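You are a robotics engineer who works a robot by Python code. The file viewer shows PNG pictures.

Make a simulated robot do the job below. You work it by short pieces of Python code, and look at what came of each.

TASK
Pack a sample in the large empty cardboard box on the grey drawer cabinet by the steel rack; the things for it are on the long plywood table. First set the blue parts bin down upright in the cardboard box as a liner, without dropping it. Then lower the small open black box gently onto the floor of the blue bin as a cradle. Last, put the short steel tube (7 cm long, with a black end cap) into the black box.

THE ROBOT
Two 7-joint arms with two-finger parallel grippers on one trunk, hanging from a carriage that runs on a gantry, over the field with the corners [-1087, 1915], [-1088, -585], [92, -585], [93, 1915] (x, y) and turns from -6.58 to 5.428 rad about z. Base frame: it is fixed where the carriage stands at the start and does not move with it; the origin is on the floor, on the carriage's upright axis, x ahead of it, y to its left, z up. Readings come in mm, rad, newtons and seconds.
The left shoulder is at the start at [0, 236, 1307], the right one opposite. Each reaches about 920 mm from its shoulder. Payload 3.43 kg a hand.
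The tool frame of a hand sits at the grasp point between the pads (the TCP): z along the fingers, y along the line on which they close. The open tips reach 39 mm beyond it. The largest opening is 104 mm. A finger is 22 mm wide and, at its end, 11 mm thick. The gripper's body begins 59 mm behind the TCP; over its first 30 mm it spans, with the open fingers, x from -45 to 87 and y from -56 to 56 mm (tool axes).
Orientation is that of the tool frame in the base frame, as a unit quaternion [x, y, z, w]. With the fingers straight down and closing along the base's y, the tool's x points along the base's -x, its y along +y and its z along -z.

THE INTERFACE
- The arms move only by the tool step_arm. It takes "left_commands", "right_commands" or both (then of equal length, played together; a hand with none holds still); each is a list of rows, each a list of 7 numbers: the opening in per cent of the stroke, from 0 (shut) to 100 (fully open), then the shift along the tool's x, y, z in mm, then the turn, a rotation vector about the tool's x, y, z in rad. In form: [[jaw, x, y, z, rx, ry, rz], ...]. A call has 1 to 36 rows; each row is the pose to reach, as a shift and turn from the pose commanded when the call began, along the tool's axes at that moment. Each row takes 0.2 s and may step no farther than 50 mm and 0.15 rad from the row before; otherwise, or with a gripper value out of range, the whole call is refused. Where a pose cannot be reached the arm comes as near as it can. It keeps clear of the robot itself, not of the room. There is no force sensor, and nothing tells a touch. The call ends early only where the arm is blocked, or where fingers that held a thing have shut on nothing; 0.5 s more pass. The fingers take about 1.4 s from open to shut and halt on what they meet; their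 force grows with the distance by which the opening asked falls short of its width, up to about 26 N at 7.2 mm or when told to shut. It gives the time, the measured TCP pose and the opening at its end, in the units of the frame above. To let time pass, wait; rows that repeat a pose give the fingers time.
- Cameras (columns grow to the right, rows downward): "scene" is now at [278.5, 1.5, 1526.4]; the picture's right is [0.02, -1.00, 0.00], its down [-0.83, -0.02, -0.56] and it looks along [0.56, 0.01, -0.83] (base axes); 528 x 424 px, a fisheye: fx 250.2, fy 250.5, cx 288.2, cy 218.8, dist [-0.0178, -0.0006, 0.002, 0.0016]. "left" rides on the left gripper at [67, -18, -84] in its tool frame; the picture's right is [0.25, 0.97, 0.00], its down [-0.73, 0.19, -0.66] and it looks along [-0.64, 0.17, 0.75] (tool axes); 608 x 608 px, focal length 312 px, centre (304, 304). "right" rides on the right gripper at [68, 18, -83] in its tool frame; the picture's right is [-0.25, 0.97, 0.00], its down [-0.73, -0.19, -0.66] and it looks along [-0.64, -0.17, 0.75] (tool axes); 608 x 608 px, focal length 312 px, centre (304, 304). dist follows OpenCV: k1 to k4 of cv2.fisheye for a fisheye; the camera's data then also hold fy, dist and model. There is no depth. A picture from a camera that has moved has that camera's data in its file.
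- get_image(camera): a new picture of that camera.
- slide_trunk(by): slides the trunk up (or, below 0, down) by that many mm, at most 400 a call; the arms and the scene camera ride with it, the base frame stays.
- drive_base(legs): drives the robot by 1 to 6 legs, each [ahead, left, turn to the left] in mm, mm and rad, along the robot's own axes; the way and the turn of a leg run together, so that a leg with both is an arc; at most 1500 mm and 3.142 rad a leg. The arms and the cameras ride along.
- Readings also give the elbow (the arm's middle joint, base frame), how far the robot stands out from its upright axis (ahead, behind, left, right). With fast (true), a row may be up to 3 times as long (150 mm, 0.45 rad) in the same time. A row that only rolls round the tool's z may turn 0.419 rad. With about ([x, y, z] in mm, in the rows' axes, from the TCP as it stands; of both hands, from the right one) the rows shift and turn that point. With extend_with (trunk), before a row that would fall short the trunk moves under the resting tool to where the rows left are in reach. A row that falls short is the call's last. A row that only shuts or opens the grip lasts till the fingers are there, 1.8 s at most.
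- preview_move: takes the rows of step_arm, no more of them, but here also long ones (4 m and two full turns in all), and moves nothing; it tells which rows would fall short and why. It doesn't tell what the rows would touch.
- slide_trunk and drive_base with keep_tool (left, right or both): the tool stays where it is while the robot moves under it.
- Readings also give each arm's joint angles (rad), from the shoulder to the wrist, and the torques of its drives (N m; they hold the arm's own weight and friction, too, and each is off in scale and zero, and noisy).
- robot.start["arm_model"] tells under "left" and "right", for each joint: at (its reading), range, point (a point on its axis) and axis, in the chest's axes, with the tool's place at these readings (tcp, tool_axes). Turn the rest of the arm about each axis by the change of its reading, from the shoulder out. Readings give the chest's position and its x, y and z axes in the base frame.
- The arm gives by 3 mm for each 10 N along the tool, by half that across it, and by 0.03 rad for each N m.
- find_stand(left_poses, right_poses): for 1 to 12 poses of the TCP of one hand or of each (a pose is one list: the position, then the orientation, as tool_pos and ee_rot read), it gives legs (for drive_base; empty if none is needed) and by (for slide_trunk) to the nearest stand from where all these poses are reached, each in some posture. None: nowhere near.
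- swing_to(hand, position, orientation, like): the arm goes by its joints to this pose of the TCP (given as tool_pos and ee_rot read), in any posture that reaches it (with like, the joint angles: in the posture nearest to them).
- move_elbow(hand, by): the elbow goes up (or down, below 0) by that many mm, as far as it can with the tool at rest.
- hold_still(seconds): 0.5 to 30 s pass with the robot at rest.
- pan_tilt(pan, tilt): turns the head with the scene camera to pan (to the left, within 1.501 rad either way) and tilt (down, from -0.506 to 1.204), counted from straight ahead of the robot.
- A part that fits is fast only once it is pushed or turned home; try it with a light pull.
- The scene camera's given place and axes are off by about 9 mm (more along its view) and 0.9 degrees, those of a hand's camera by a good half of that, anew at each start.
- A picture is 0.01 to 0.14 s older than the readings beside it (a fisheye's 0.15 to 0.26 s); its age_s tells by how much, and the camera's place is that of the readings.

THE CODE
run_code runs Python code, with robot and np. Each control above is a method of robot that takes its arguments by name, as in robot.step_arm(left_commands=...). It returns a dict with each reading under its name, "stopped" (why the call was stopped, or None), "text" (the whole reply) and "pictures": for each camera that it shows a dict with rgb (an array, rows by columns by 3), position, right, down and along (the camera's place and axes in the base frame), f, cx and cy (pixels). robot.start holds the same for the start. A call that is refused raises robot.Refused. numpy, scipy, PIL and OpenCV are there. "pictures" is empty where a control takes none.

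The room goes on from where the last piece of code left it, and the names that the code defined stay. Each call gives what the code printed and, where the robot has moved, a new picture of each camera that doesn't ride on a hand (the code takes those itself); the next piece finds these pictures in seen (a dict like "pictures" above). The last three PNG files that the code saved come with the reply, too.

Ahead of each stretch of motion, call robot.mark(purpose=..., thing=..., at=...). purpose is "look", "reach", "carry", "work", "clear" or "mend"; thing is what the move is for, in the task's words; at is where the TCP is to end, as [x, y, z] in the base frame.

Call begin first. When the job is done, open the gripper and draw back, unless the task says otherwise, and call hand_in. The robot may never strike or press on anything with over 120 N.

Request:
begin()

```text
The code runs in /workdir/runs/start0.
time: 0.0
left_tool_pos: [535.3, 111.2, 1088.2]
left_ee_rot: [0.0, 1.0, 0.0, 0.0]
left_width: 103.9
left_joint angles: [-0.23, 0.209, 1.194, 0.658, 1.847, 2.861, 2.077]
left_joint torques: [0.58, 19.16, 16.62, 4.72, 0.02, 0.0, 0.13]
left_elbow: [192.6, 190.6, 1157.9]
right_tool_pos: [485.4, -256.8, 1095.6]
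right_ee_rot: [0.0, 1.0, 0.0, 0.0]
right_width: 104.2
right_joint angles: [0.042, -0.176, 1.625, 0.613, 1.847, 2.861, 1.806]
right_joint torques: [0.57, 13.53, 14.82, 11.07, -0.06, -0.02, -0.07]
right_elbow: [136.7, -241.9, 1166.8]
trunk travel left (down, up): [-321.0, 319.0]
robot x, y, heading: [0.0, 0.8, -0.002]
stands out: [597.0, 94.0, 321.0, 322.0]
chest position: [0.2, -0.0, 1306.9]
chest axes: [[1.0, 0.0, 0.0], [0.0, 1.0, 0.0], [0.0, 0.0, 1.0]]
head pan, tilt: [0.019, 0.972]
at 0 s; pictures: scene
```

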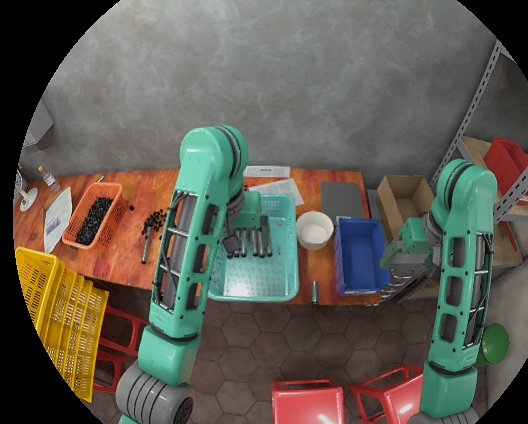

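```python
from PIL import Image
import cv2
print(robot.start.keys())
print(robot.start['arm_model'])
def save(p,name,s=1,crop=None):
    im=Image.fromarray(np.asarray(p['rgb']).astype(np.uint8))
    if crop: im=im.crop(crop)
    if s!=1: im=im.resize((int(im.width*s),int(im.height*s)),Image.LANCZOS)
    im.save(name)
P={}
for c in ['scene','left','right']:
    r=robot.get_image(camera=c)
    P[c]=r['pictures'][c]
    print({k:v for k,v in P[c].items() if k!='rgb'})
save(P['scene'],'s.png',2.5)
save(P['left'],'l.png',1.5)
save(P['right'],'r.png',1.5)
```

```text
dict_keys(['stopped', 'text', 'time', 'left_tool_pos', 'left_ee_rot', 'left_width', 'left_joint angles', 'left_joint torques', 'left_elbow', 'right_tool_pos', 'right_ee_rot', 'right_width', 'right_joint angles', 'right_joint torques', 'right_elbow', 'trunk travel left (down, up)', 'robot x, y, heading', 'stands out', 'chest position', 'chest axes', 'head pan, tilt', 'pictures', 'arm_model'])
{'left': {'at': [-0.22986, 0.20909, 1.19381, 0.65747, 1.84691, 2.8599, 2.07659], 'range': [[-1.8675, 1.8675], [-1.15192, 2.16421], [-0.45379, 1.65806], [0.03491, 2.56563], [-2.86234, 2.86234], [-2.86234, 2.86234], [-3.00197, 3.00197]], 'point': [[0.0, 235.9, 102.8], [0.0, 235.9, 0.0], [32.7, 228.3, -158.2], [194.0, 190.5, -148.2], [314.8, 162.3, -124.7], [534.8, 110.8, -4.3], [534.8, 110.8, -74.3]], 'axis': [[0.0, 0.0, 1.0], [-0.2278, -0.9737, 0.0], [-0.2278, -0.9737, 0.0], [-0.2278, -0.9737, 0.0], [-0.8594, 0.201, -0.4701], [-0.7575, 0.4196, 0.5002], [0.0, 0.0, 1.0]], 'slides': [False, False, False, False, False, False, False], 'tcp': [534.8, 110.8, -218.8], 'tool_axes': [[-1.0, 0.0001, 0.0], [0.0001, 1.0, 0.0], [0.0, 0.0, -1.0]]}, 'right': {'at': [0.04119, -0.1761, 1.62455, 0.61191, 1.84691, 2.86007, 1.80572], 'range': [[-1.8675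, 1.8675], [-1.15192, 2.16421], [-0.45379, 1.65806], [0.03491, 2.56563], [-2.86234, 2.86234], [-2.86234, 2.86234], [-3.00197, 3.00197]], 'point': [[0.0, -235.9, 102.8], [0.0, -235.9, 0.0], [-28.3, -234.7, -159.2], [136.6, -241.5, -141.7], [260.5, -246.7, -118.1], [486.3, -256.0, 2.3], [486.3, -256.0, -67.7]], 'axis': [[0.0, 0.0, -1.0], [-0.0412, -0.9991, 0.0], [-0.0412, -0.9991, 0.0], [-0.0412, -0.9991, 0.0], [0.8818, -0.0364, 0.4702], [0.8422, 0.2015, -0.5001], [0.0001, 0.0, -1.0]], 'slides': [False, False, False, False, False, False, False], 'tcp': [486.4, -256.0, -212.2], 'tool_axes': [[-1.0, 0.0, -0.0001], [0.0, 1.0, 0.0], [0.0001, 0.0, -1.0]]}}
{'position': array([2.7850e+02, 1.5000e+00, 1.5264e+03]), 'right': array([ 0.019 , -0.9998,  0.    ]), 'down': array([-0.8259, -0.0157, -0.5636]), 'along': array([ 0.5635,  0.0107, -0.826 ]), 'f': 250.2, 'cx': 288.2, 'cy': 218.8, 'fy': 250.5, 'dist': array([-0.0178, -0.0006,  0.002 ,  0.0016]), 'model': 'fisheye', 'age_s': 0.175}
{'position': array([ 467.5,   90.6, 1172.6]), 'right': array([-2.518e-01,  9.678e-01, -7.000e-04]), 'down': array([0.7286, 0.1901, 0.6579]), 'along': array([ 0.6369,  0.1652, -0.753 ]), 'f': 312.1, 'cx': 304.0, 'cy': 304.0, 'age_s': 0.084}
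{'position': array([ 419. , -238.7, 1178.6]), 'right': array([ 0.2529,  0.9675, -0.0012]), 'down': array([ 0.7303, -0.1902,  0.6561]), 'along': array([ 0.6345, -0.1669, -0.7547]), 'f': 312.1, 'cx': 304.0, 'cy': 304.0, 'age_s': 0.086}
at 0 s; pictures: s.png, l.png, r.png
```

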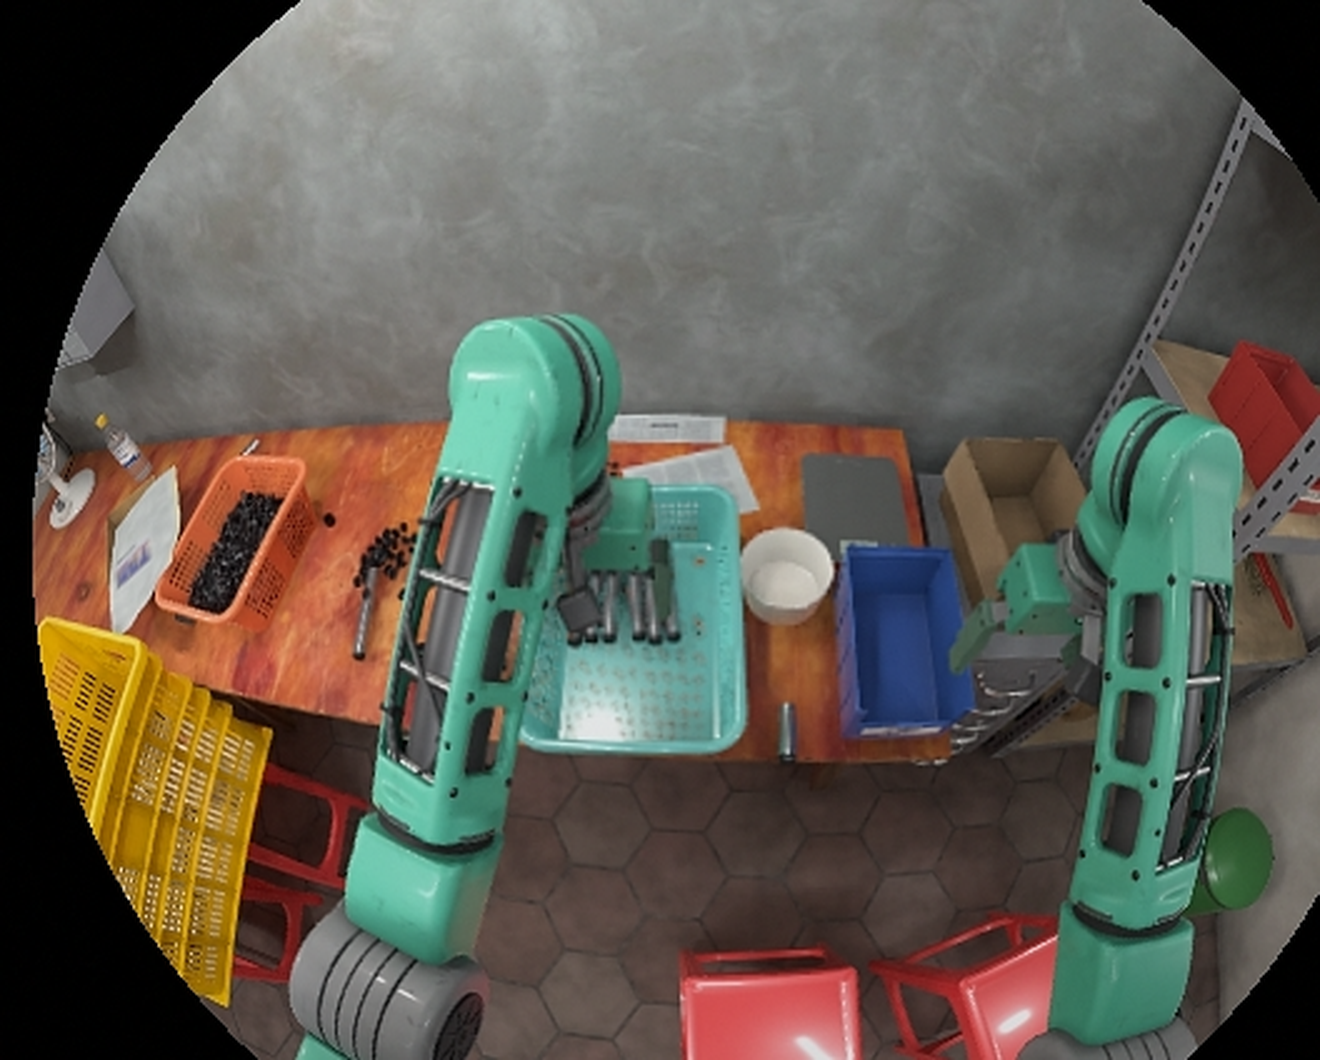

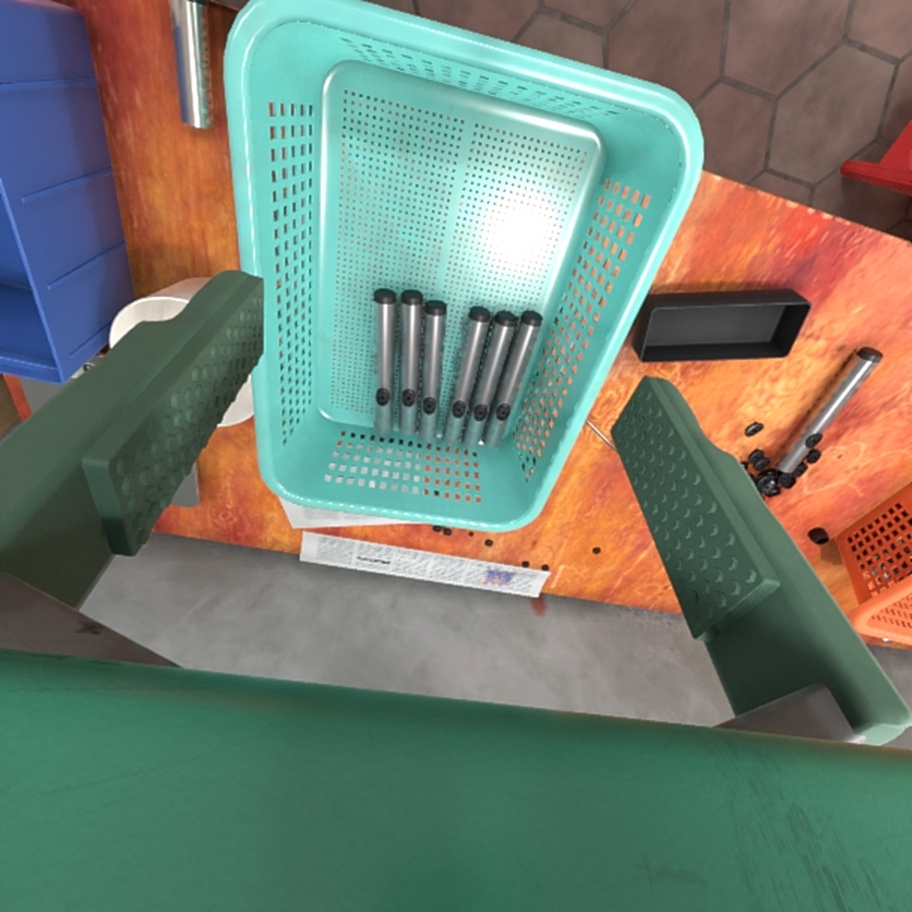

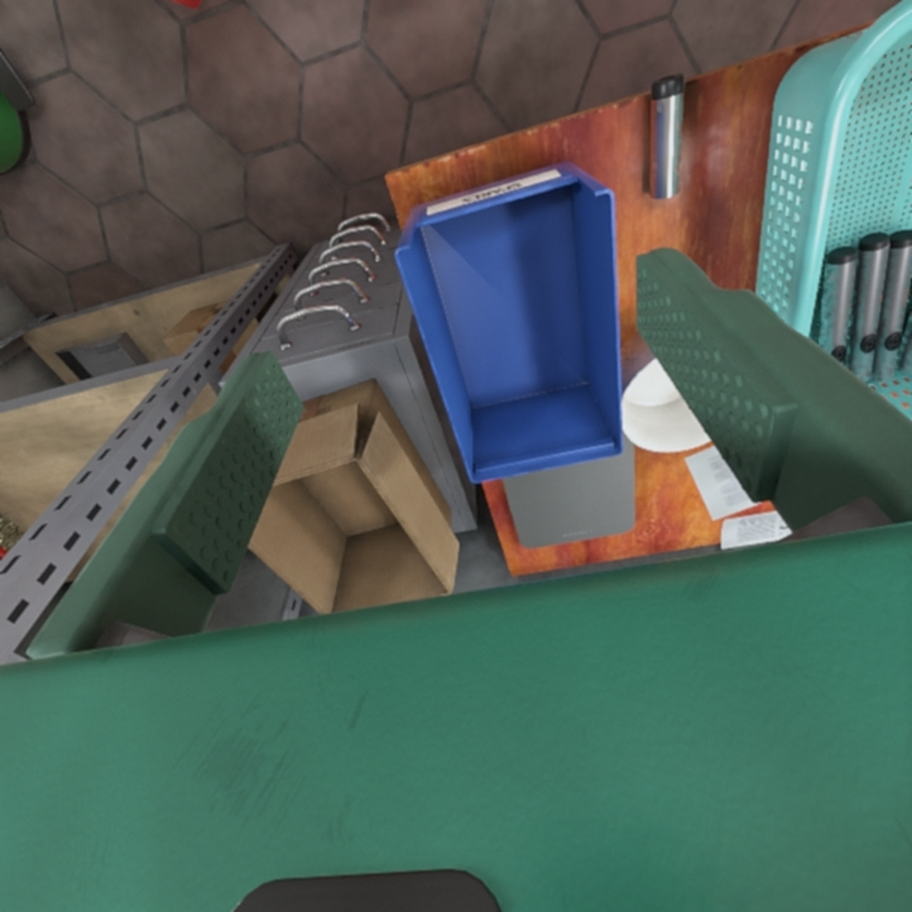

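```python
from PIL import ImageDraw
from scipy.spatial.transform import Rotation as Rot
def ray(p,u,v):
    if p.get('model')=='fisheye':
        K=np.array([[p['f'],0,p['cx']],[0,p['fy'],p['cy']],[0,0,1]])
        xd=(u-p['cx'])/p['f']; yd=(v-p['cy'])/p['fy']
        td=np.hypot(xd,yd); k=p['dist']; t=td
        for _ in range(20):
            t=td/(1+k[0]*t**2+k[1]*t**4+k[2]*t**6+k[3]*t**8)
        d=np.array([np.sin(t)*xd/td,np.sin(t)*yd/td,np.cos(t)])
    else:
        d=np.array([(u-p['cx'])/p['f'],(v-p['cy'])/p['f'],1.])
    w=d[0]*np.array(p['right'])+d[1]*np.array(p['down'])+d[2]*np.array(p['along'])
    return np.array(p['position'],float),w/np.linalg.norm(w)
def proj(p,X):
    d=np.asarray(X,float)-p['position']
    x,y,z=d@p['right'],d@p['down'],d@p['along']
    if p.get('model')=='fisheye':
        r=np.hypot(x,y); t=np.arctan2(r,z); k=p['dist']
        td=t*(1+k[0]*t**2+k[1]*t**4+k[2]*t**6+k[3]*t**8)
        return np.array([p['cx']+p['f']*td*x/r,p['cy']+p['fy']*td*y/r])
    return np.array([p['cx']+p['f']*x/z,p['cy']+p['f']*y/z])
def onz(p,u,v,z):
    o,d=ray(p,u,v); return o+d*(z-o[2])/d[2]
def tri(*obs):
    A=np.zeros((3,3));b=np.zeros(3);R=[]
    for p,u,v in obs:
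        o,d=ray(p,u,v);M=np.eye(3)-np.outer(d,d);A+=M;b+=M@o;R.append((o,M))
    X=np.linalg.solve(A,b)
    return X.round(1),[round(float(np.linalg.norm(M@(X-o))),1) for o,M in R]
def zoom(p,name,crop,s,step=20,pts=None,lines=None):
    im=Image.fromarray(np.asarray(p['rgb']).astype(np.uint8)).crop(crop)
    im=im.resize((int(im.width*s),int(im.height*s)),Image.BICUBIC)
    d=ImageDraw.Draw(im)
    T=lambda u,v:((u+.5-crop[0])*s,(v+.5-crop[1])*s)
    for u in range((crop[0]//step+1)*step,crop[2],step):
        x=T(u,0)[0]; d.line([(x,0),(x,8)],fill=(255,255,0)); d.text((x+2,8),str(u),fill=(255,255,0))
        for v in range((crop[1]//step+1)*step,crop[3],step):
            y=T(0,v)[1]; d.point([(x,y),(x+1,y),(x,y+1),(x-1,y),(x,y-1)],fill=(255,255,0))
    for v in range((crop[1]//step+1)*step,crop[3],step):
        y=T(0,v)[1]; d.line([(0,y),(8,y)],fill=(255,255,0)); d.text((10,y-4),str(v),fill=(255,255,0))
    for X in (pts or []):
        x,y=T(*proj(p,X)); d.ellipse([x-3,y-3,x+3,y+3],outline=(255,0,255))
    for a,b in (lines or []):
        a=np.array(a,float);b=np.array(b,float)
        q=[T(*proj(p,a+(b-a)*t)) for t in np.linspace(0,1,12) if (a+(b-a)*t-p['position'])@p['along']>5]
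        if len(q)>1: d.line(q,fill=(255,0,255))
    im.save(name)
zoom(P['scene'],'s.png',(295,155,465,315),6,10)
zoom(P['right'],'r.png',(140,30,480,420),3)
zoom(P['left'],'l.png',(0,0,300,300),3)
```

```text
at 0 s; pictures: s.png, r.png, l.png
```

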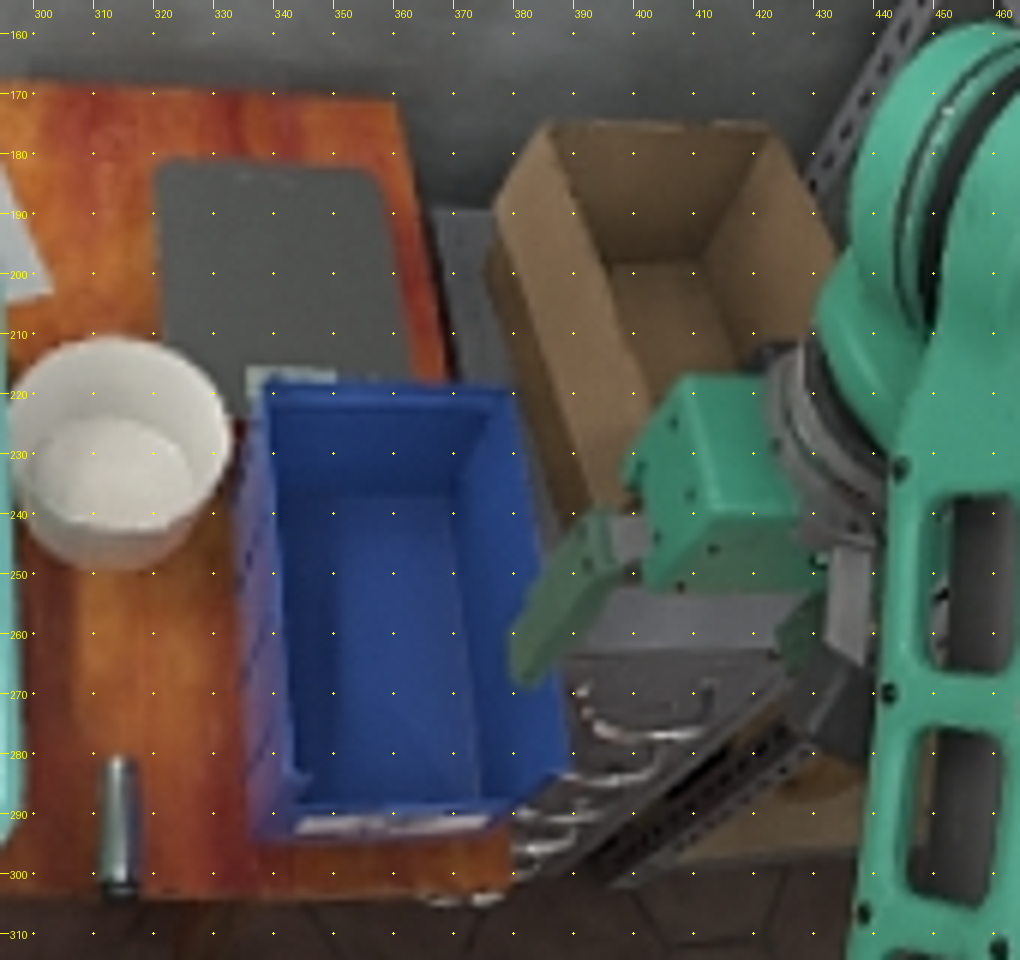

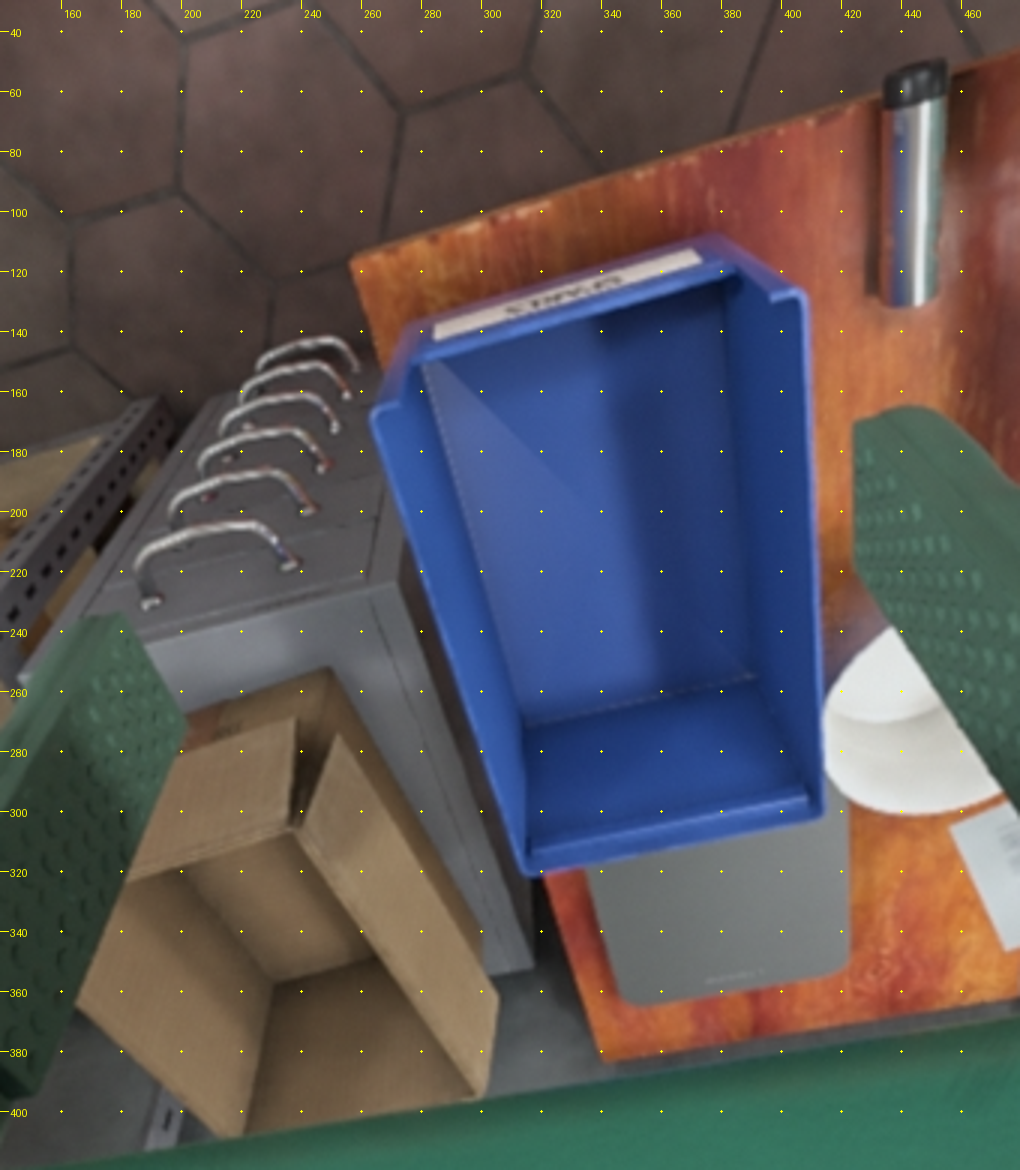

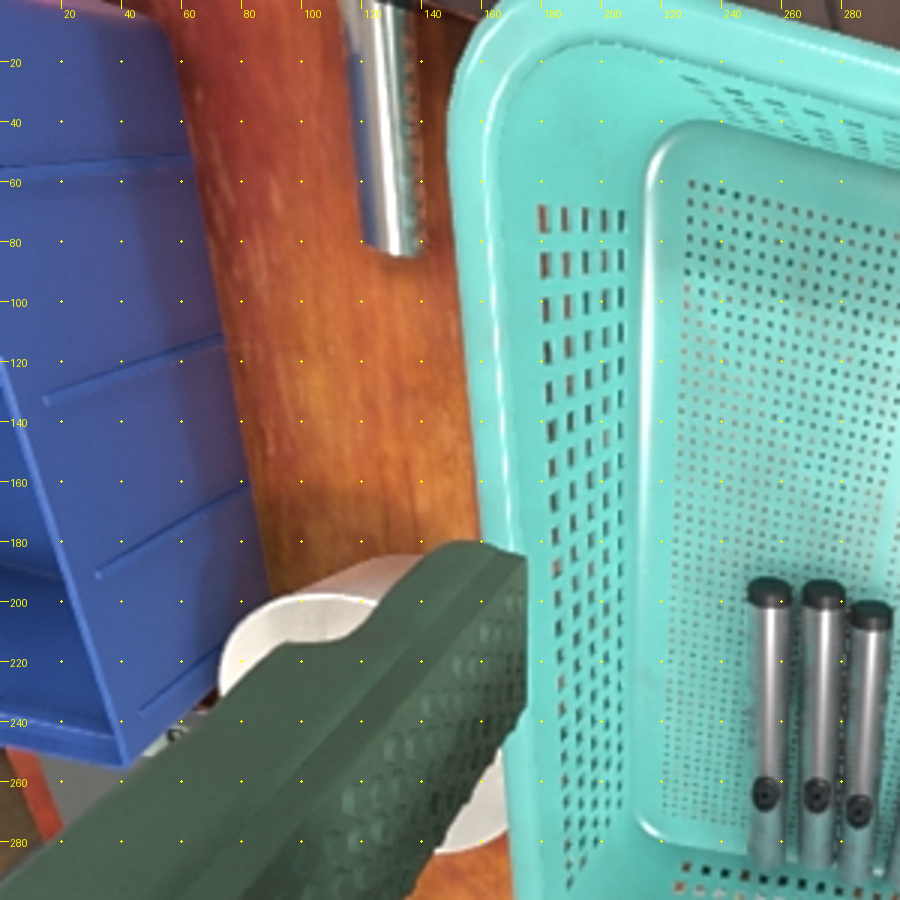

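```python
S,L,R=P['scene'],P['left'],P['right']
print('tube far end',tri((S,314,281),(L,130,83),(R,442,129)))
print('tube far end LR',tri((L,130,83),(R,442,129)))
print('tube cap',tri((S,314.5,304),(R,445,52)))
print('bin far left top',tri((S,338.5,218),(L,42,255),(R,413,302)),tri((L,42,255),(R,413,302)))
print('bin far right top',tri((S,380,219.5),(R,315,321)))
print('bin near right top',tri((S,389.5,282),(R,264,167)))
print('bin near left top',tri((S,343.5,284),(R,407,127)))
print('table far right',tri((S,360.5,171.5),(R,341,383)))
print('table near right',tri((S,380,302.5),(R,256,116)))
print('bin floor far right',tri((S,370,237),(R,314,271)))
print('box far left top',tri((S,386,175),(R,299,395)))
print('box far right floor',tri((S,410,198),(R,231,358)))
print('box flap far left',tri((S,377,189),(R,305,361)))
print('cab far left',tri((S,366,189),(R,317,352)))
zoom(P['left'],'l.png',(380,140,608,340),4)
zoom(P['scene'],'s.png',(120,150,320,320),5,10)
```

```text
tube far end (array([561. , -87.7, 733.7]), [11.2, 4.6, 9.3])
tube far end LR (array([557.6, -92.6, 731.8]), [4.4, 4.4])
tube cap (array([484.1, -83.5, 717.5]), [8.4, 8.4])
bin far left top (array([ 742.7, -161.3,  847.2]), [6.2, 4.6, 7.5]) (array([ 739.1, -163.2,  847.8]), [5.3, 5.3])
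bin far right top (array([ 752.2, -310. ,  831.9]), [3.3, 3.3])
bin near right top (array([ 516.6, -305.6,  835.5]), [5.0, 5.0])
bin near left top (array([ 517. , -157.7,  832.7]), [4.7, 4.7])
table far right (array([1118.4, -325.4,  699.6]), [6.5, 6.5])
table near right (array([ 488.8, -319.8,  698.9]), [5.6, 5.6])
bin floor far right (array([ 751.1, -307.8,  705.3]), [6.5, 6.5])
box far left top (array([1033.6, -415.8,  772.3]), [5.5, 5.5])
box far right floor (array([1063. , -629.2,  590. ]), [0.7, 0.7])
box flap far left (array([1033. , -400.1,  675.8]), [4.7, 4.7])
cab far left (array([1114.5, -383.8,  581.6]), [3.5, 3.5])
at 0 s; pictures: l.png, s.png
```

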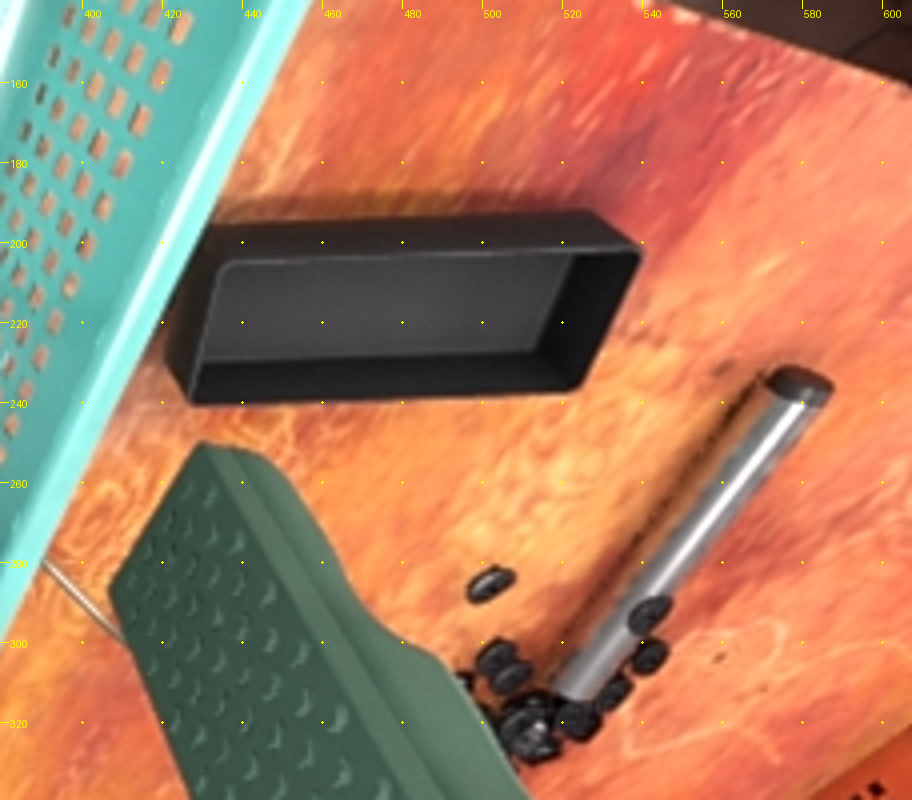

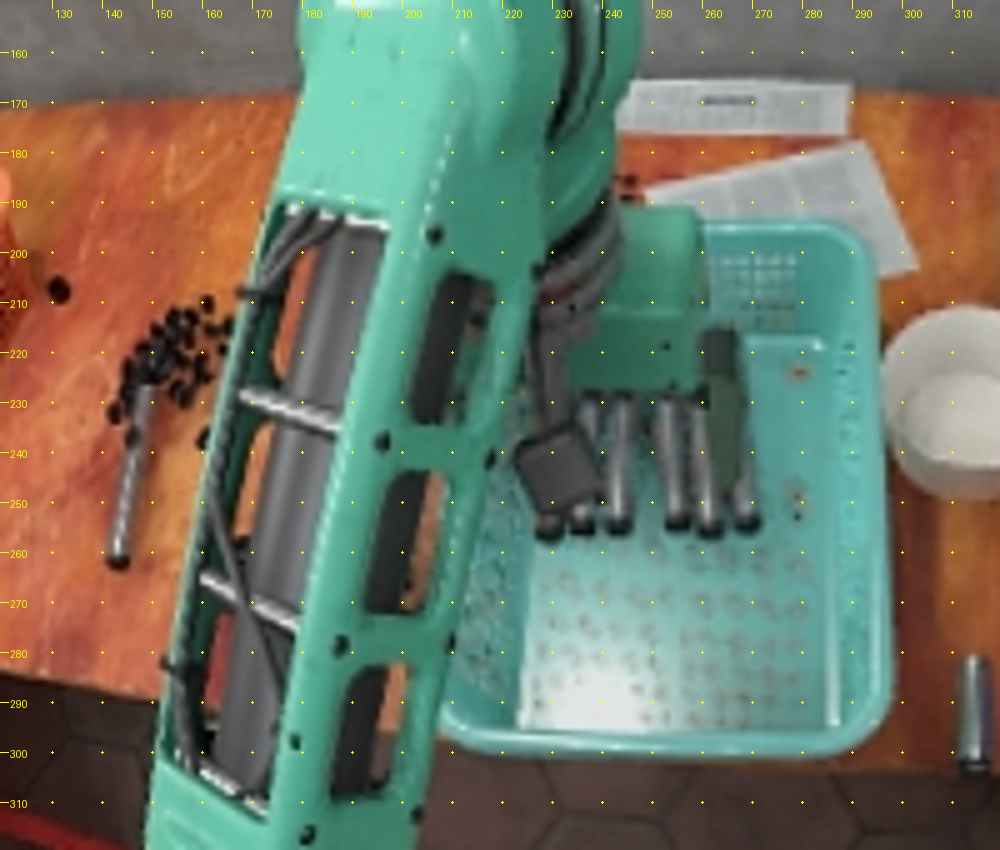

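```python
np.set_printoptions(suppress=True,precision=3,linewidth=150)
for zc in [580,600]:
    b=onz(R,249,252,zc); print('near-left bottom',b)
    o,d=ray(R,239,306); t=((b-o)[:2]@d[:2])/(d[:2]@d[:2]); top=o+t*d; print(' top',top)
    zt=top[2]
    for n,uv in dict(farleft=(299,395),r1=(165,363),r2=(219,409),near=(183,324)).items(): print(' ',n,onz(R,*uv,zt))
    print('  floor far right',onz(R,231,358,zc))
    for n,uv in dict(farleft=(386,175),farright=(422.5,175.5),r=(434,196)).items(): print('  S',n,onz(S,*uv,zt))
    print('  cab', onz(R,273,224,zc),onz(R,147,256,zc))
for z in [740,750,760]:
    c=[onz(L,*uv,z) for uv in [(435,205),(541,201.5),(524,237.5),(426.5,241)]]
    print(z,np.array(c),[np.linalg.norm(c[i]-c[i-1]) for i in range(4)])
print(onz(L,526,192,715))
def q_of(tilt,yaw=0):
    return (Rot.from_euler('z',yaw)*Rot.from_euler('y',-tilt)*Rot.from_quat([0,1,0,0]))
for t in [0,.2,.4]:
  for x in [780,820,860]:
    r=robot.find_stand(right_poses=[[x,-450,710]+list(q_of(t).as_quat()),[x,-450,920]+list(q_of(t).as_quat())])
    print(t,x,r['text'])
zoom(R,'r.png',(0,100,340,460),3)
zoom(S,'s.png',(380,20,528,400),3)
```

```text
near-left bottom [ 743.492 -450.55   580.   ]
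 top [ 746.81  -445.285  759.275]
  farleft [1046.734 -415.738  759.275]
  r1 [ 858.148 -660.432  759.275]
  r2 [1056.519 -627.18   759.275]
  near [ 762.408 -564.994  759.275]
  floor far right [1074.391 -636.683  580.   ]
  S farleft [1051.371 -429.153  759.275]
  S farright [1067.386 -633.243  759.275]
  S r [ 940.477 -652.415  759.275]
  cab [ 692.874 -377.683  580.   ] [ 695.519 -675.812  580.   ]
near-left bottom [ 732.65  -443.472  600.   ]
 top [ 735.858 -438.383  773.285]
  farleft [1025.76  -409.823  773.285]
  r1 [ 843.475 -646.341  773.285]
  r2 [1035.219 -614.2    773.285]
  near [ 750.934 -554.092  773.285]
  floor far right [1052.494 -623.386  600.   ]
  S farleft [1037.256 -421.288  773.285]
  S farright [1052.979 -621.651  773.285]
  S r [ 928.387 -640.472  773.285]
  cab [ 683.723 -373.039  600.   ] [ 686.28  -661.207  600.   ]
740 [[602.451 320.449 740.   ]
 [559.59  464.346 740.   ]
 [614.735 481.195 740.   ]
 [658.391 337.976 740.   ]] [np.float64(58.621335068627104), np.float64(150.14459583978388), np.float64(57.66199950498686), np.float64(149.72479239689184)]
750 [[599.331 315.136 750.   ]
 [557.461 455.706 750.   ]
 [611.331 472.166 750.   ]
 [653.978 332.258 750.   ]] [np.float64(57.26624179380905), np.float64(146.67384697617356), np.float64(56.32908227186183), np.float64(146.26374772752297)]
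760 [[596.212 309.823 760.   ]
 [555.332 447.067 760.   ]
 [607.928 463.137 760.   ]
 [649.565 326.539 760.   ]] [np.float64(55.91114851899101), np.float64(143.2030981125632), np.float64(54.99616503873698), np.float64(142.8027030581542)]
[558.284 453.773 715.   ]
0 780 legs: [[75.0, -150.0, 0.0], [0.0, 0.0, 1.047]]
by: -200.0
0 820 legs: [[89.3, -224.9, 0.0], [0.0, 0.0, 1.047]]
by: -200.0
0 860 legs: [[89.3, -299.9, 0.0], [0.0, 0.0, 1.047]]
by: -200.0
0.2 780 legs: [[89.3, -74.9, 0.0], [0.0, 0.0, 0.524]]
by: -300.0
0.2 820 legs: [[89.3, -74.9, 0.0], [0.0, 0.0, 1.047]]
by: -300.0
0.2 860 legs: [[89.3, -149.9, 0.0], [0.0, 0.0, 1.047]]
by: -300.0
0.4 780 legs: [[89.3, -74.9, 0.0], [0.0, 0.0, 0.524]]
by: -200.0
0.4 820 legs: [[89.3, -74.9, 0.0], [0.0, 0.0, 0.524]]
by: -300.0
0.4 860 legs: [[89.3, -74.9, 0.0], [0.0, 0.0, 1.047]]
by: -300.0
at 0 s; pictures: scene, r.png, s.png
```

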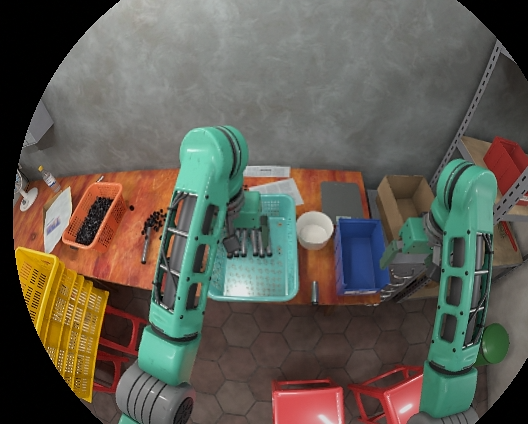

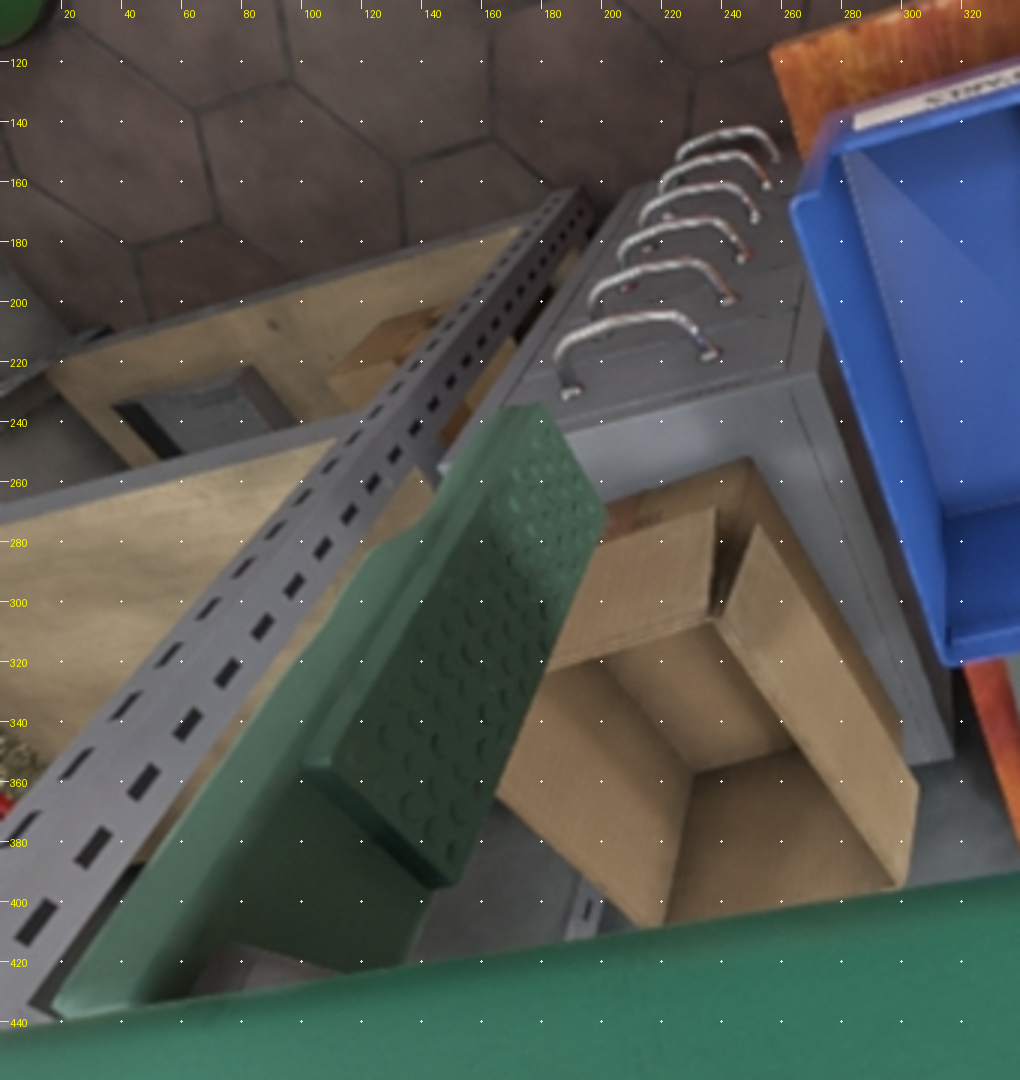

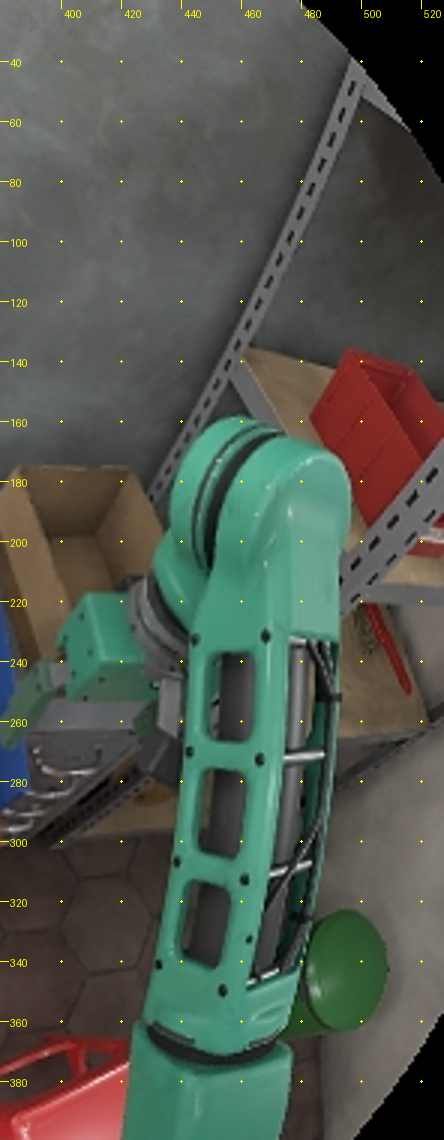

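```python
print('rack foot',onz(R,191,162,0),onz(S,388,300,0))
zoom(L,'l.png',(380,230,608,510),4)
zoom(L,'l2.png',(0,160,220,460),4)
zoom(R,'r.png',(400,140,608,380),4)
```

```text
rack foot [ 654.837 -720.828    0.   ] [ 688.535 -645.258    0.   ]
at 0 s; pictures: l.png, l2.png, r.png
```

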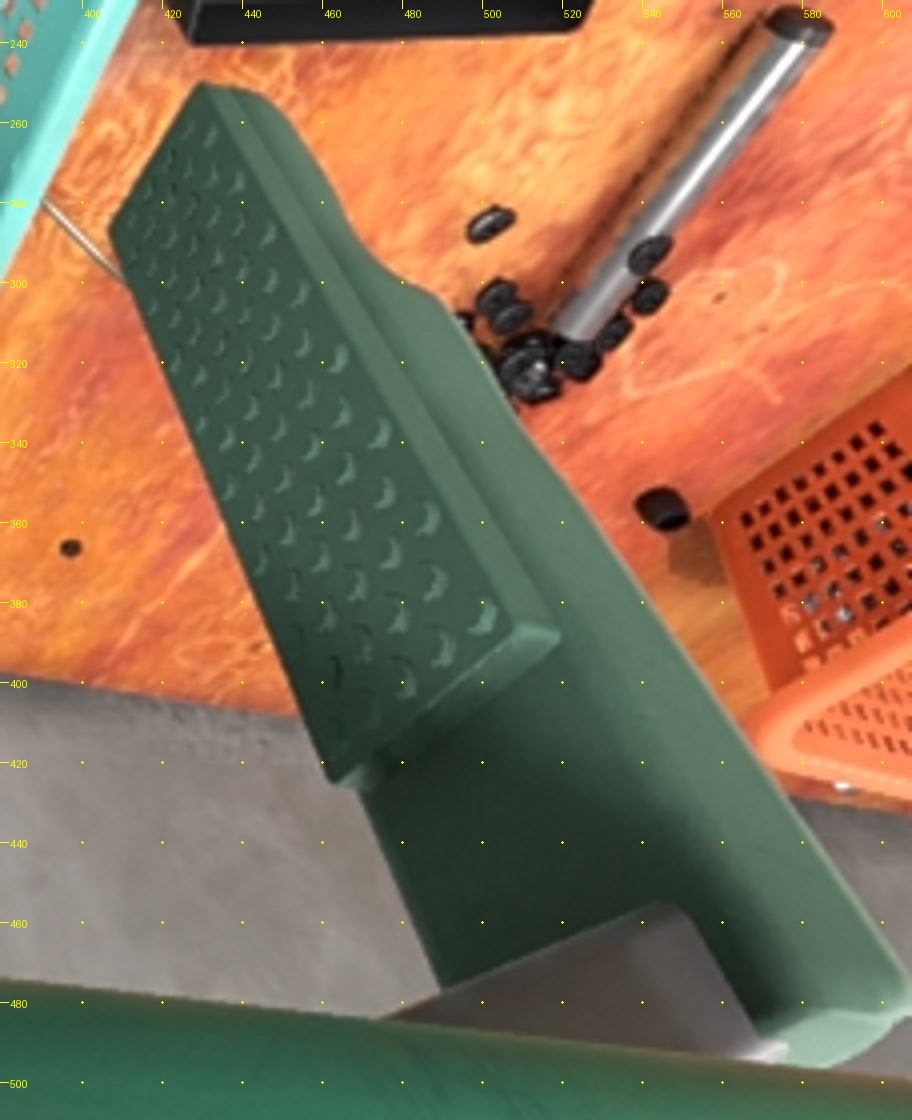

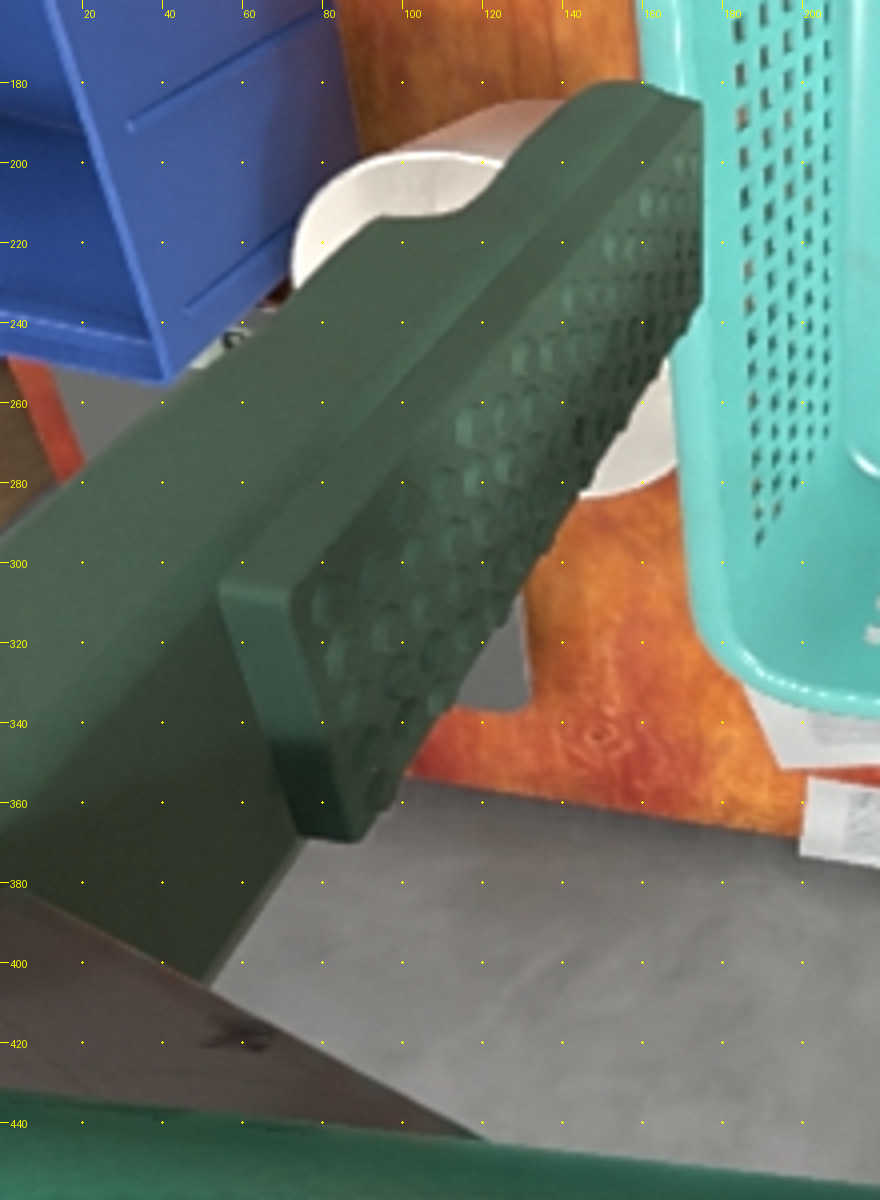

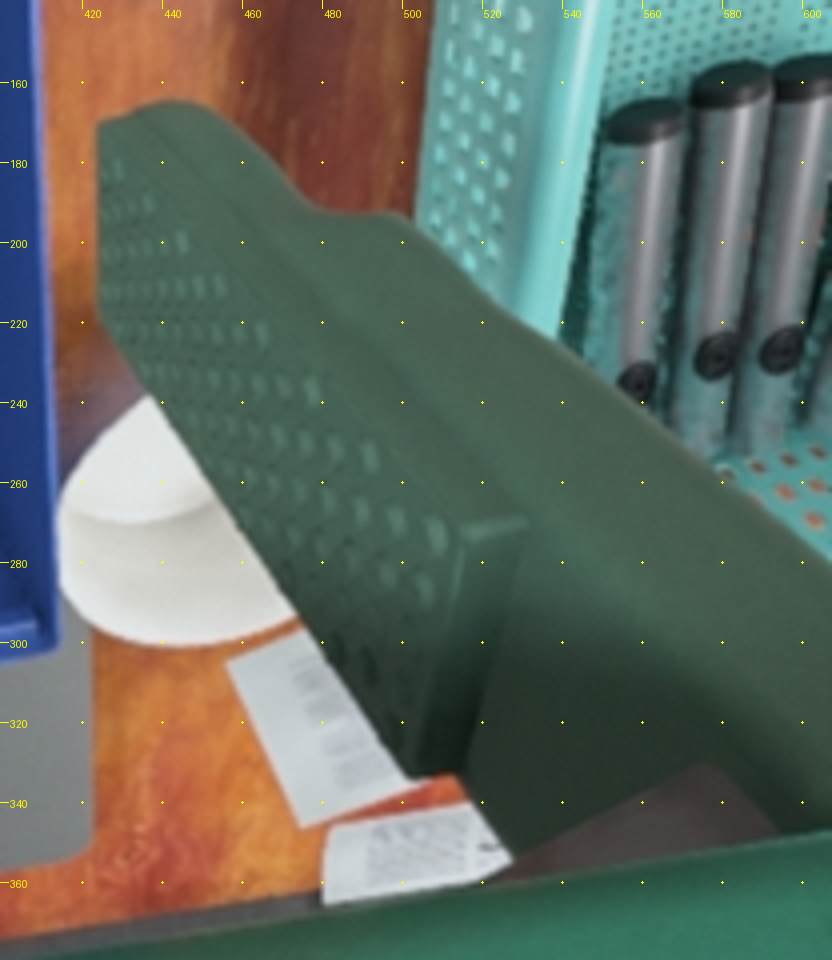

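```python
st=robot.start
def pose(r,h): return np.array(r[h+'_tool_pos'],float),Rot.from_quat(r[h+'_ee_rot'])
def incam_tool(p,r,h):
    t,Q=pose(r,h); q=dict(p); q['position']=Q.inv().apply(p['position']-t)
    for k in['right','down','along']: q[k]=Q.inv().apply(p[k])
    return q
Lt=incam_tool(L,st,'left');Rt=incam_tool(R,st,'right')
print(Lt['position'],Rt['position'])
def onx(p,u,v,x):
    o,d=ray(p,u,v);return o+d*(x-o[0])/d[0]
for uv in [(429,250),(446,255),(470,290),(488,303),(520,347),(606,475),(508,385)]: print('L+',onx(Lt,*uv,11))
for uv in [(175,185),(145,182),(120,209),(94,213),(0,294),(72,308)]: print('L-',onx(Lt,*uv,11))
for uv in [(424,170),(451,167),(477,191),(501,193),(607,282),(515,272)]: print('R+',onx(Rt,*uv,11))
for X in [(11,52,39),(-11,52,39),(11,-52,39),(-11,-52,39)]: print(X,proj(Lt,X),proj(Rt,X))
zoom(R,'r.png',(0,210,220,450),4)
```

```text
[ 67.8 -20.6 -84.4] [ 66.4  18.1 -83. ]
L+ [11.    51.431 35.73 ]
L+ [11.    59.555 34.87 ]
L+ [11.    60.493 10.154]
L+ [11.    65.3    3.879]
L+ [ 11.     66.281 -17.529]
L+ [ 11.     65.83  -56.216]
L+ [ 11.     52.149 -34.358]
L- [ 11.    -58.286  38.67 ]
L- [ 11.    -68.152  35.003]
L- [ 11.    -67.288  11.633]
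L- [ 11.    -72.382   5.919]
L- [ 11.    -72.423 -33.25 ]
L- [ 11.    -58.206 -33.691]
R+ [11.    56.089 54.36 ]
R+ [11.    65.727 50.467]
R+ [11.    65.682 24.801]
R+ [11.    71.12  19.507]
R+ [ 11.     70.642 -29.367]
R+ [ 11.     56.522 -20.61 ]
(11, 52, 39) [427.979 246.488] [424.549 185.818]
(-11, 52, 39) [405.631 283.938] [424.945 234.99 ]
(11, -52, 39) [191.65  188.716] [183.44  245.022]
(-11, -52, 39) [190.529 236.701] [205.806 283.206]
at 0 s; pictures: r.png
```

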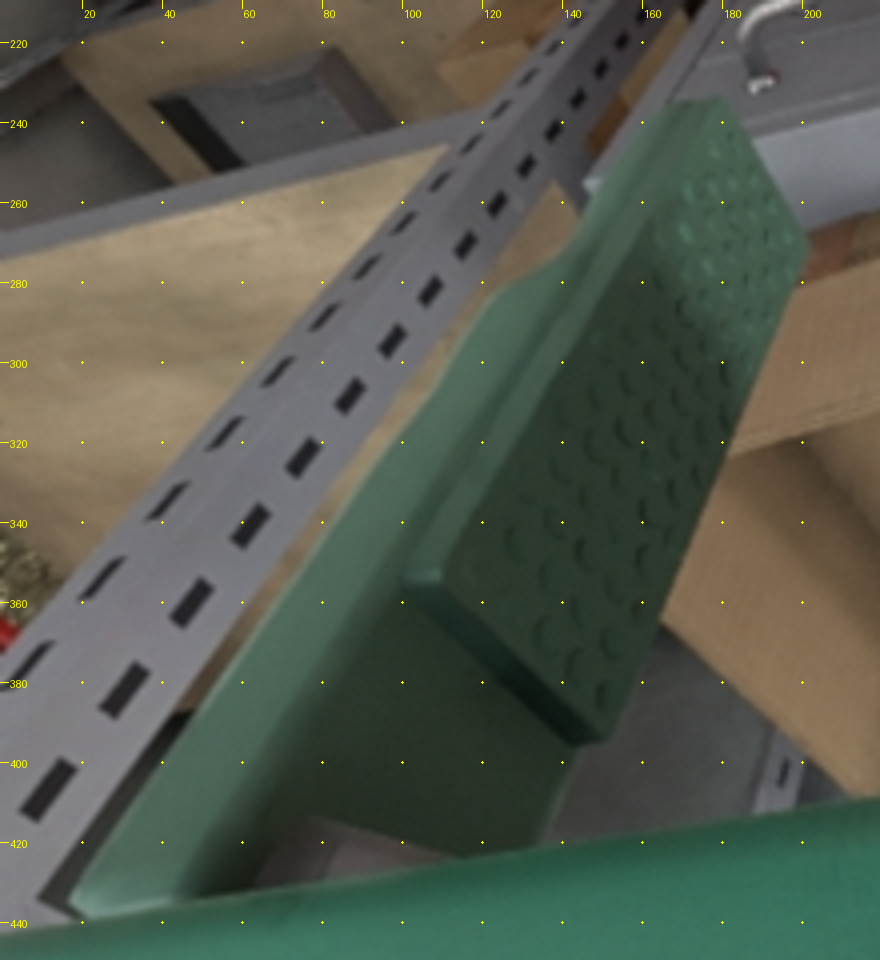

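```python
from scipy.optimize import least_squares
AM=st['arm_model']
def fk(h,q):
    m=AM[h];Rm=np.eye(3);t=np.zeros(3);pts=[]
    for i in range(7):
        a=np.array(m['axis'][i]);a=a/np.linalg.norm(a);p=np.array(m['point'][i])
        pts.append(Rm@p+t)
        Ri=Rot.from_rotvec(a*(q[i]-m['at'][i])).as_matrix()
        t=t+Rm@(p-Ri@p);Rm=Rm@Ri
    return Rm@np.array(m['tcp'])+t,Rm@np.array(m['tool_axes']).T,np.array(pts)
def ik(h,stand,pos,Q,q0=None):
    bx,by,hd,cz=stand;B=Rot.from_euler('z',hd);c=np.array([bx,by,cz])
    p=B.inv().apply(np.array(pos)-c);Qm=(B.inv()*Q).as_matrix()
    rg=np.array(AM[h]['range']);q0=np.clip(np.array(AM[h]['at'] if q0 is None else q0),rg[:,0]+1e-3,rg[:,1]-1e-3)
    def f(q):
        t,Rm,_=fk(h,q);return np.r_[t-p,300*Rot.from_matrix(Rm@Qm.T).as_rotvec(),.5*(q-q0)]
    s=least_squares(f,q0,bounds=(rg[:,0],rg[:,1]))
    return s.x,np.linalg.norm(s.fun[:6]),B.apply(fk(h,s.x)[2])+c
for stand in [(88,-330,1.0,1107),(88,-300,1.1,1107),(88,-300,1.1,1140)]:
    print(stand)
    for pos,yaw in [((625,-160,835),0),((625,-160,940),0),((895,-468,940),.1),((895,-468,715),.1),((900,-540,640),.1),((900,-540,860),.1),((522,-88,750),0),((522,-88,750),1.57),((900,-540,640),1.67)]:
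        q,e,pts=ik('right',stand,pos,q_of(0,yaw)); print(pos,q,round(e,1),pts[3])
print('basket',tri((S,297,293),(L,152,25)),tri((S,290,195),(L,183,328)))
for z in [450,700,900]: print('crate',onz(S,108,293,z),onz(S,57,258,z),onz(S,91,400,z))
```

```text
(88, -330, 1.0, 1107)
(625, -160, 835) [ 0.279 -0.363  1.397  1.027  1.845  2.862  2.566] 0.0 [ 362.056 -390.99   905.351]
(625, -160, 940) [ 0.279 -0.324  1.658  0.819  1.845  2.862  2.566] 42.1 [ 372.441 -381.86   952.241]
(895, -468, 940) [1.017 0.624 1.015 0.383 1.97  2.726 1.853] 0.0 [ 539.663 -461.795 1024.15 ]
(895, -468, 715) [1.017 0.421 0.77  0.467 2.46  2.036 2.343] 0.0 [ 516.54  -461.393  934.269]
(900, -540, 640) [1.134 0.57  0.517 0.385 2.591 1.774 2.357] 0.0 [ 532.164 -490.462  928.939]
(900, -540, 860) [1.134 0.557 0.901 0.441 2.204 2.439 1.97 ] 0.0 [ 534.589 -490.79   988.778]
(522, -88, 750) [-0.004 -0.255  0.854  1.411  1.998  2.693  3.002] 0.0 [ 330.18  -388.833  838.146]
(522, -88, 750) [-0.003 -0.525  1.395  0.994  2.25   2.373  1.684] 0.0 [ 322.327 -401.192  891.531]
(900, -540, 640) [1.134 0.57  0.566 0.315 2.604 1.746 0.8  ] 0.0 [ 533.894 -490.72   936.716]
(88, -300, 1.1, 1107)
(625, -160, 835) [ 0.452 -0.602  1.52   1.143  1.845  2.862  2.492] 0.0 [ 345.767 -371.015  905.35 ]
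(625, -160, 940) [ 0.452 -0.609  1.658  1.149  1.845  2.862  2.492] 55.9 [ 351.097 -366.984  926.293]
(895, -468, 940) [1.202 0.571 1.089 0.366 1.959 2.739 1.757] 0.0 [ 542.015 -431.875 1022.63 ]
(895, -468, 715) [1.202 0.363 0.823 0.483 2.451 2.053 2.249] 0.0 [ 518.421 -429.462  929.957]
(900, -540, 640) [1.317 0.547 0.542 0.387 2.588 1.78  2.271] 0.0 [ 537.281 -459.789  927.286]
(900, -540, 860) [1.317 0.539 0.926 0.435 2.202 2.441 1.885] 0.0 [ 540.076 -460.409  988.398]
(522, -88, 750) [ 0.141 -0.529  1.043  1.477  2.043  2.642  3.002] 0.0 [ 315.71  -382.019  845.083]
(522, -88, 750) [ 0.141 -0.739  1.401  1.225  2.22   2.416  1.609] 0.0 [ 309.697 -390.607  883.03 ]
(900, -540, 640) [1.318 0.546 0.593 0.315 2.602 1.751 0.714] 0.0 [ 539.019 -460.195  935.375]
(88, -300, 1.1, 1140)
(625, -160, 835) [ 0.452 -0.503  1.251  1.312  1.845  2.862  2.492] 0.0 [ 345.767 -371.015  905.353]
(625, -160, 940) [ 0.452 -0.63   1.658  1.117  1.845  2.862  2.492] 34.8 [ 348.168 -369.199  957.988]
(895, -468, 940) [1.202 0.509 1.053 0.43  2.041 2.644 1.839] 0.0 [ 537.738 -431.437 1034.832]
(895, -468, 715) [1.202 0.379 0.758 0.463 2.504 1.953 2.303] 0.0 [ 519.335 -429.555  955.859]
(900, -540, 640) [1.317 0.621 0.412 0.361 2.637 1.669 2.32 ] 0.0 [ 544.423 -461.367  957.842]
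(900, -540, 860) [1.317 0.503 0.896 0.448 2.271 2.343 1.954] 0.0 [ 536.19  -459.55  1007.687]
(522, -88, 750) [ 0.141 -0.343  0.652  1.682  2.043  2.642  3.002] 0.0 [ 315.71  -382.019  845.092]
(522, -88, 750) [ 0.141 -0.732  1.342  1.208  2.306  2.291  1.696] 0.0 [ 306.973 -394.489  908.738]
(900, -540, 640) [1.318 0.622 0.45  0.305 2.647 1.647 0.759] 0.0 [ 546.291 -461.802  964.016]
basket (array([490.9, -20.6, 854. ]), [2.9, 2.9]) (array([836.7,   2.9, 849.5]), [4.7, 4.7])
crate [517.013 965.565 450.   ] [ 665.352 1560.47   450.   ] [-85.846 967.124 450.   ]
crate [461.617 741.655 700.   ] [ 575.503 1198.39   700.   ] [ -1.224 742.852 700.   ]
crate [417.3   562.528 900.   ] [503.625 908.727 900.   ] [ 66.473 563.435 900.   ]
at 0 s; pictures: none, as the robot has not moved
```

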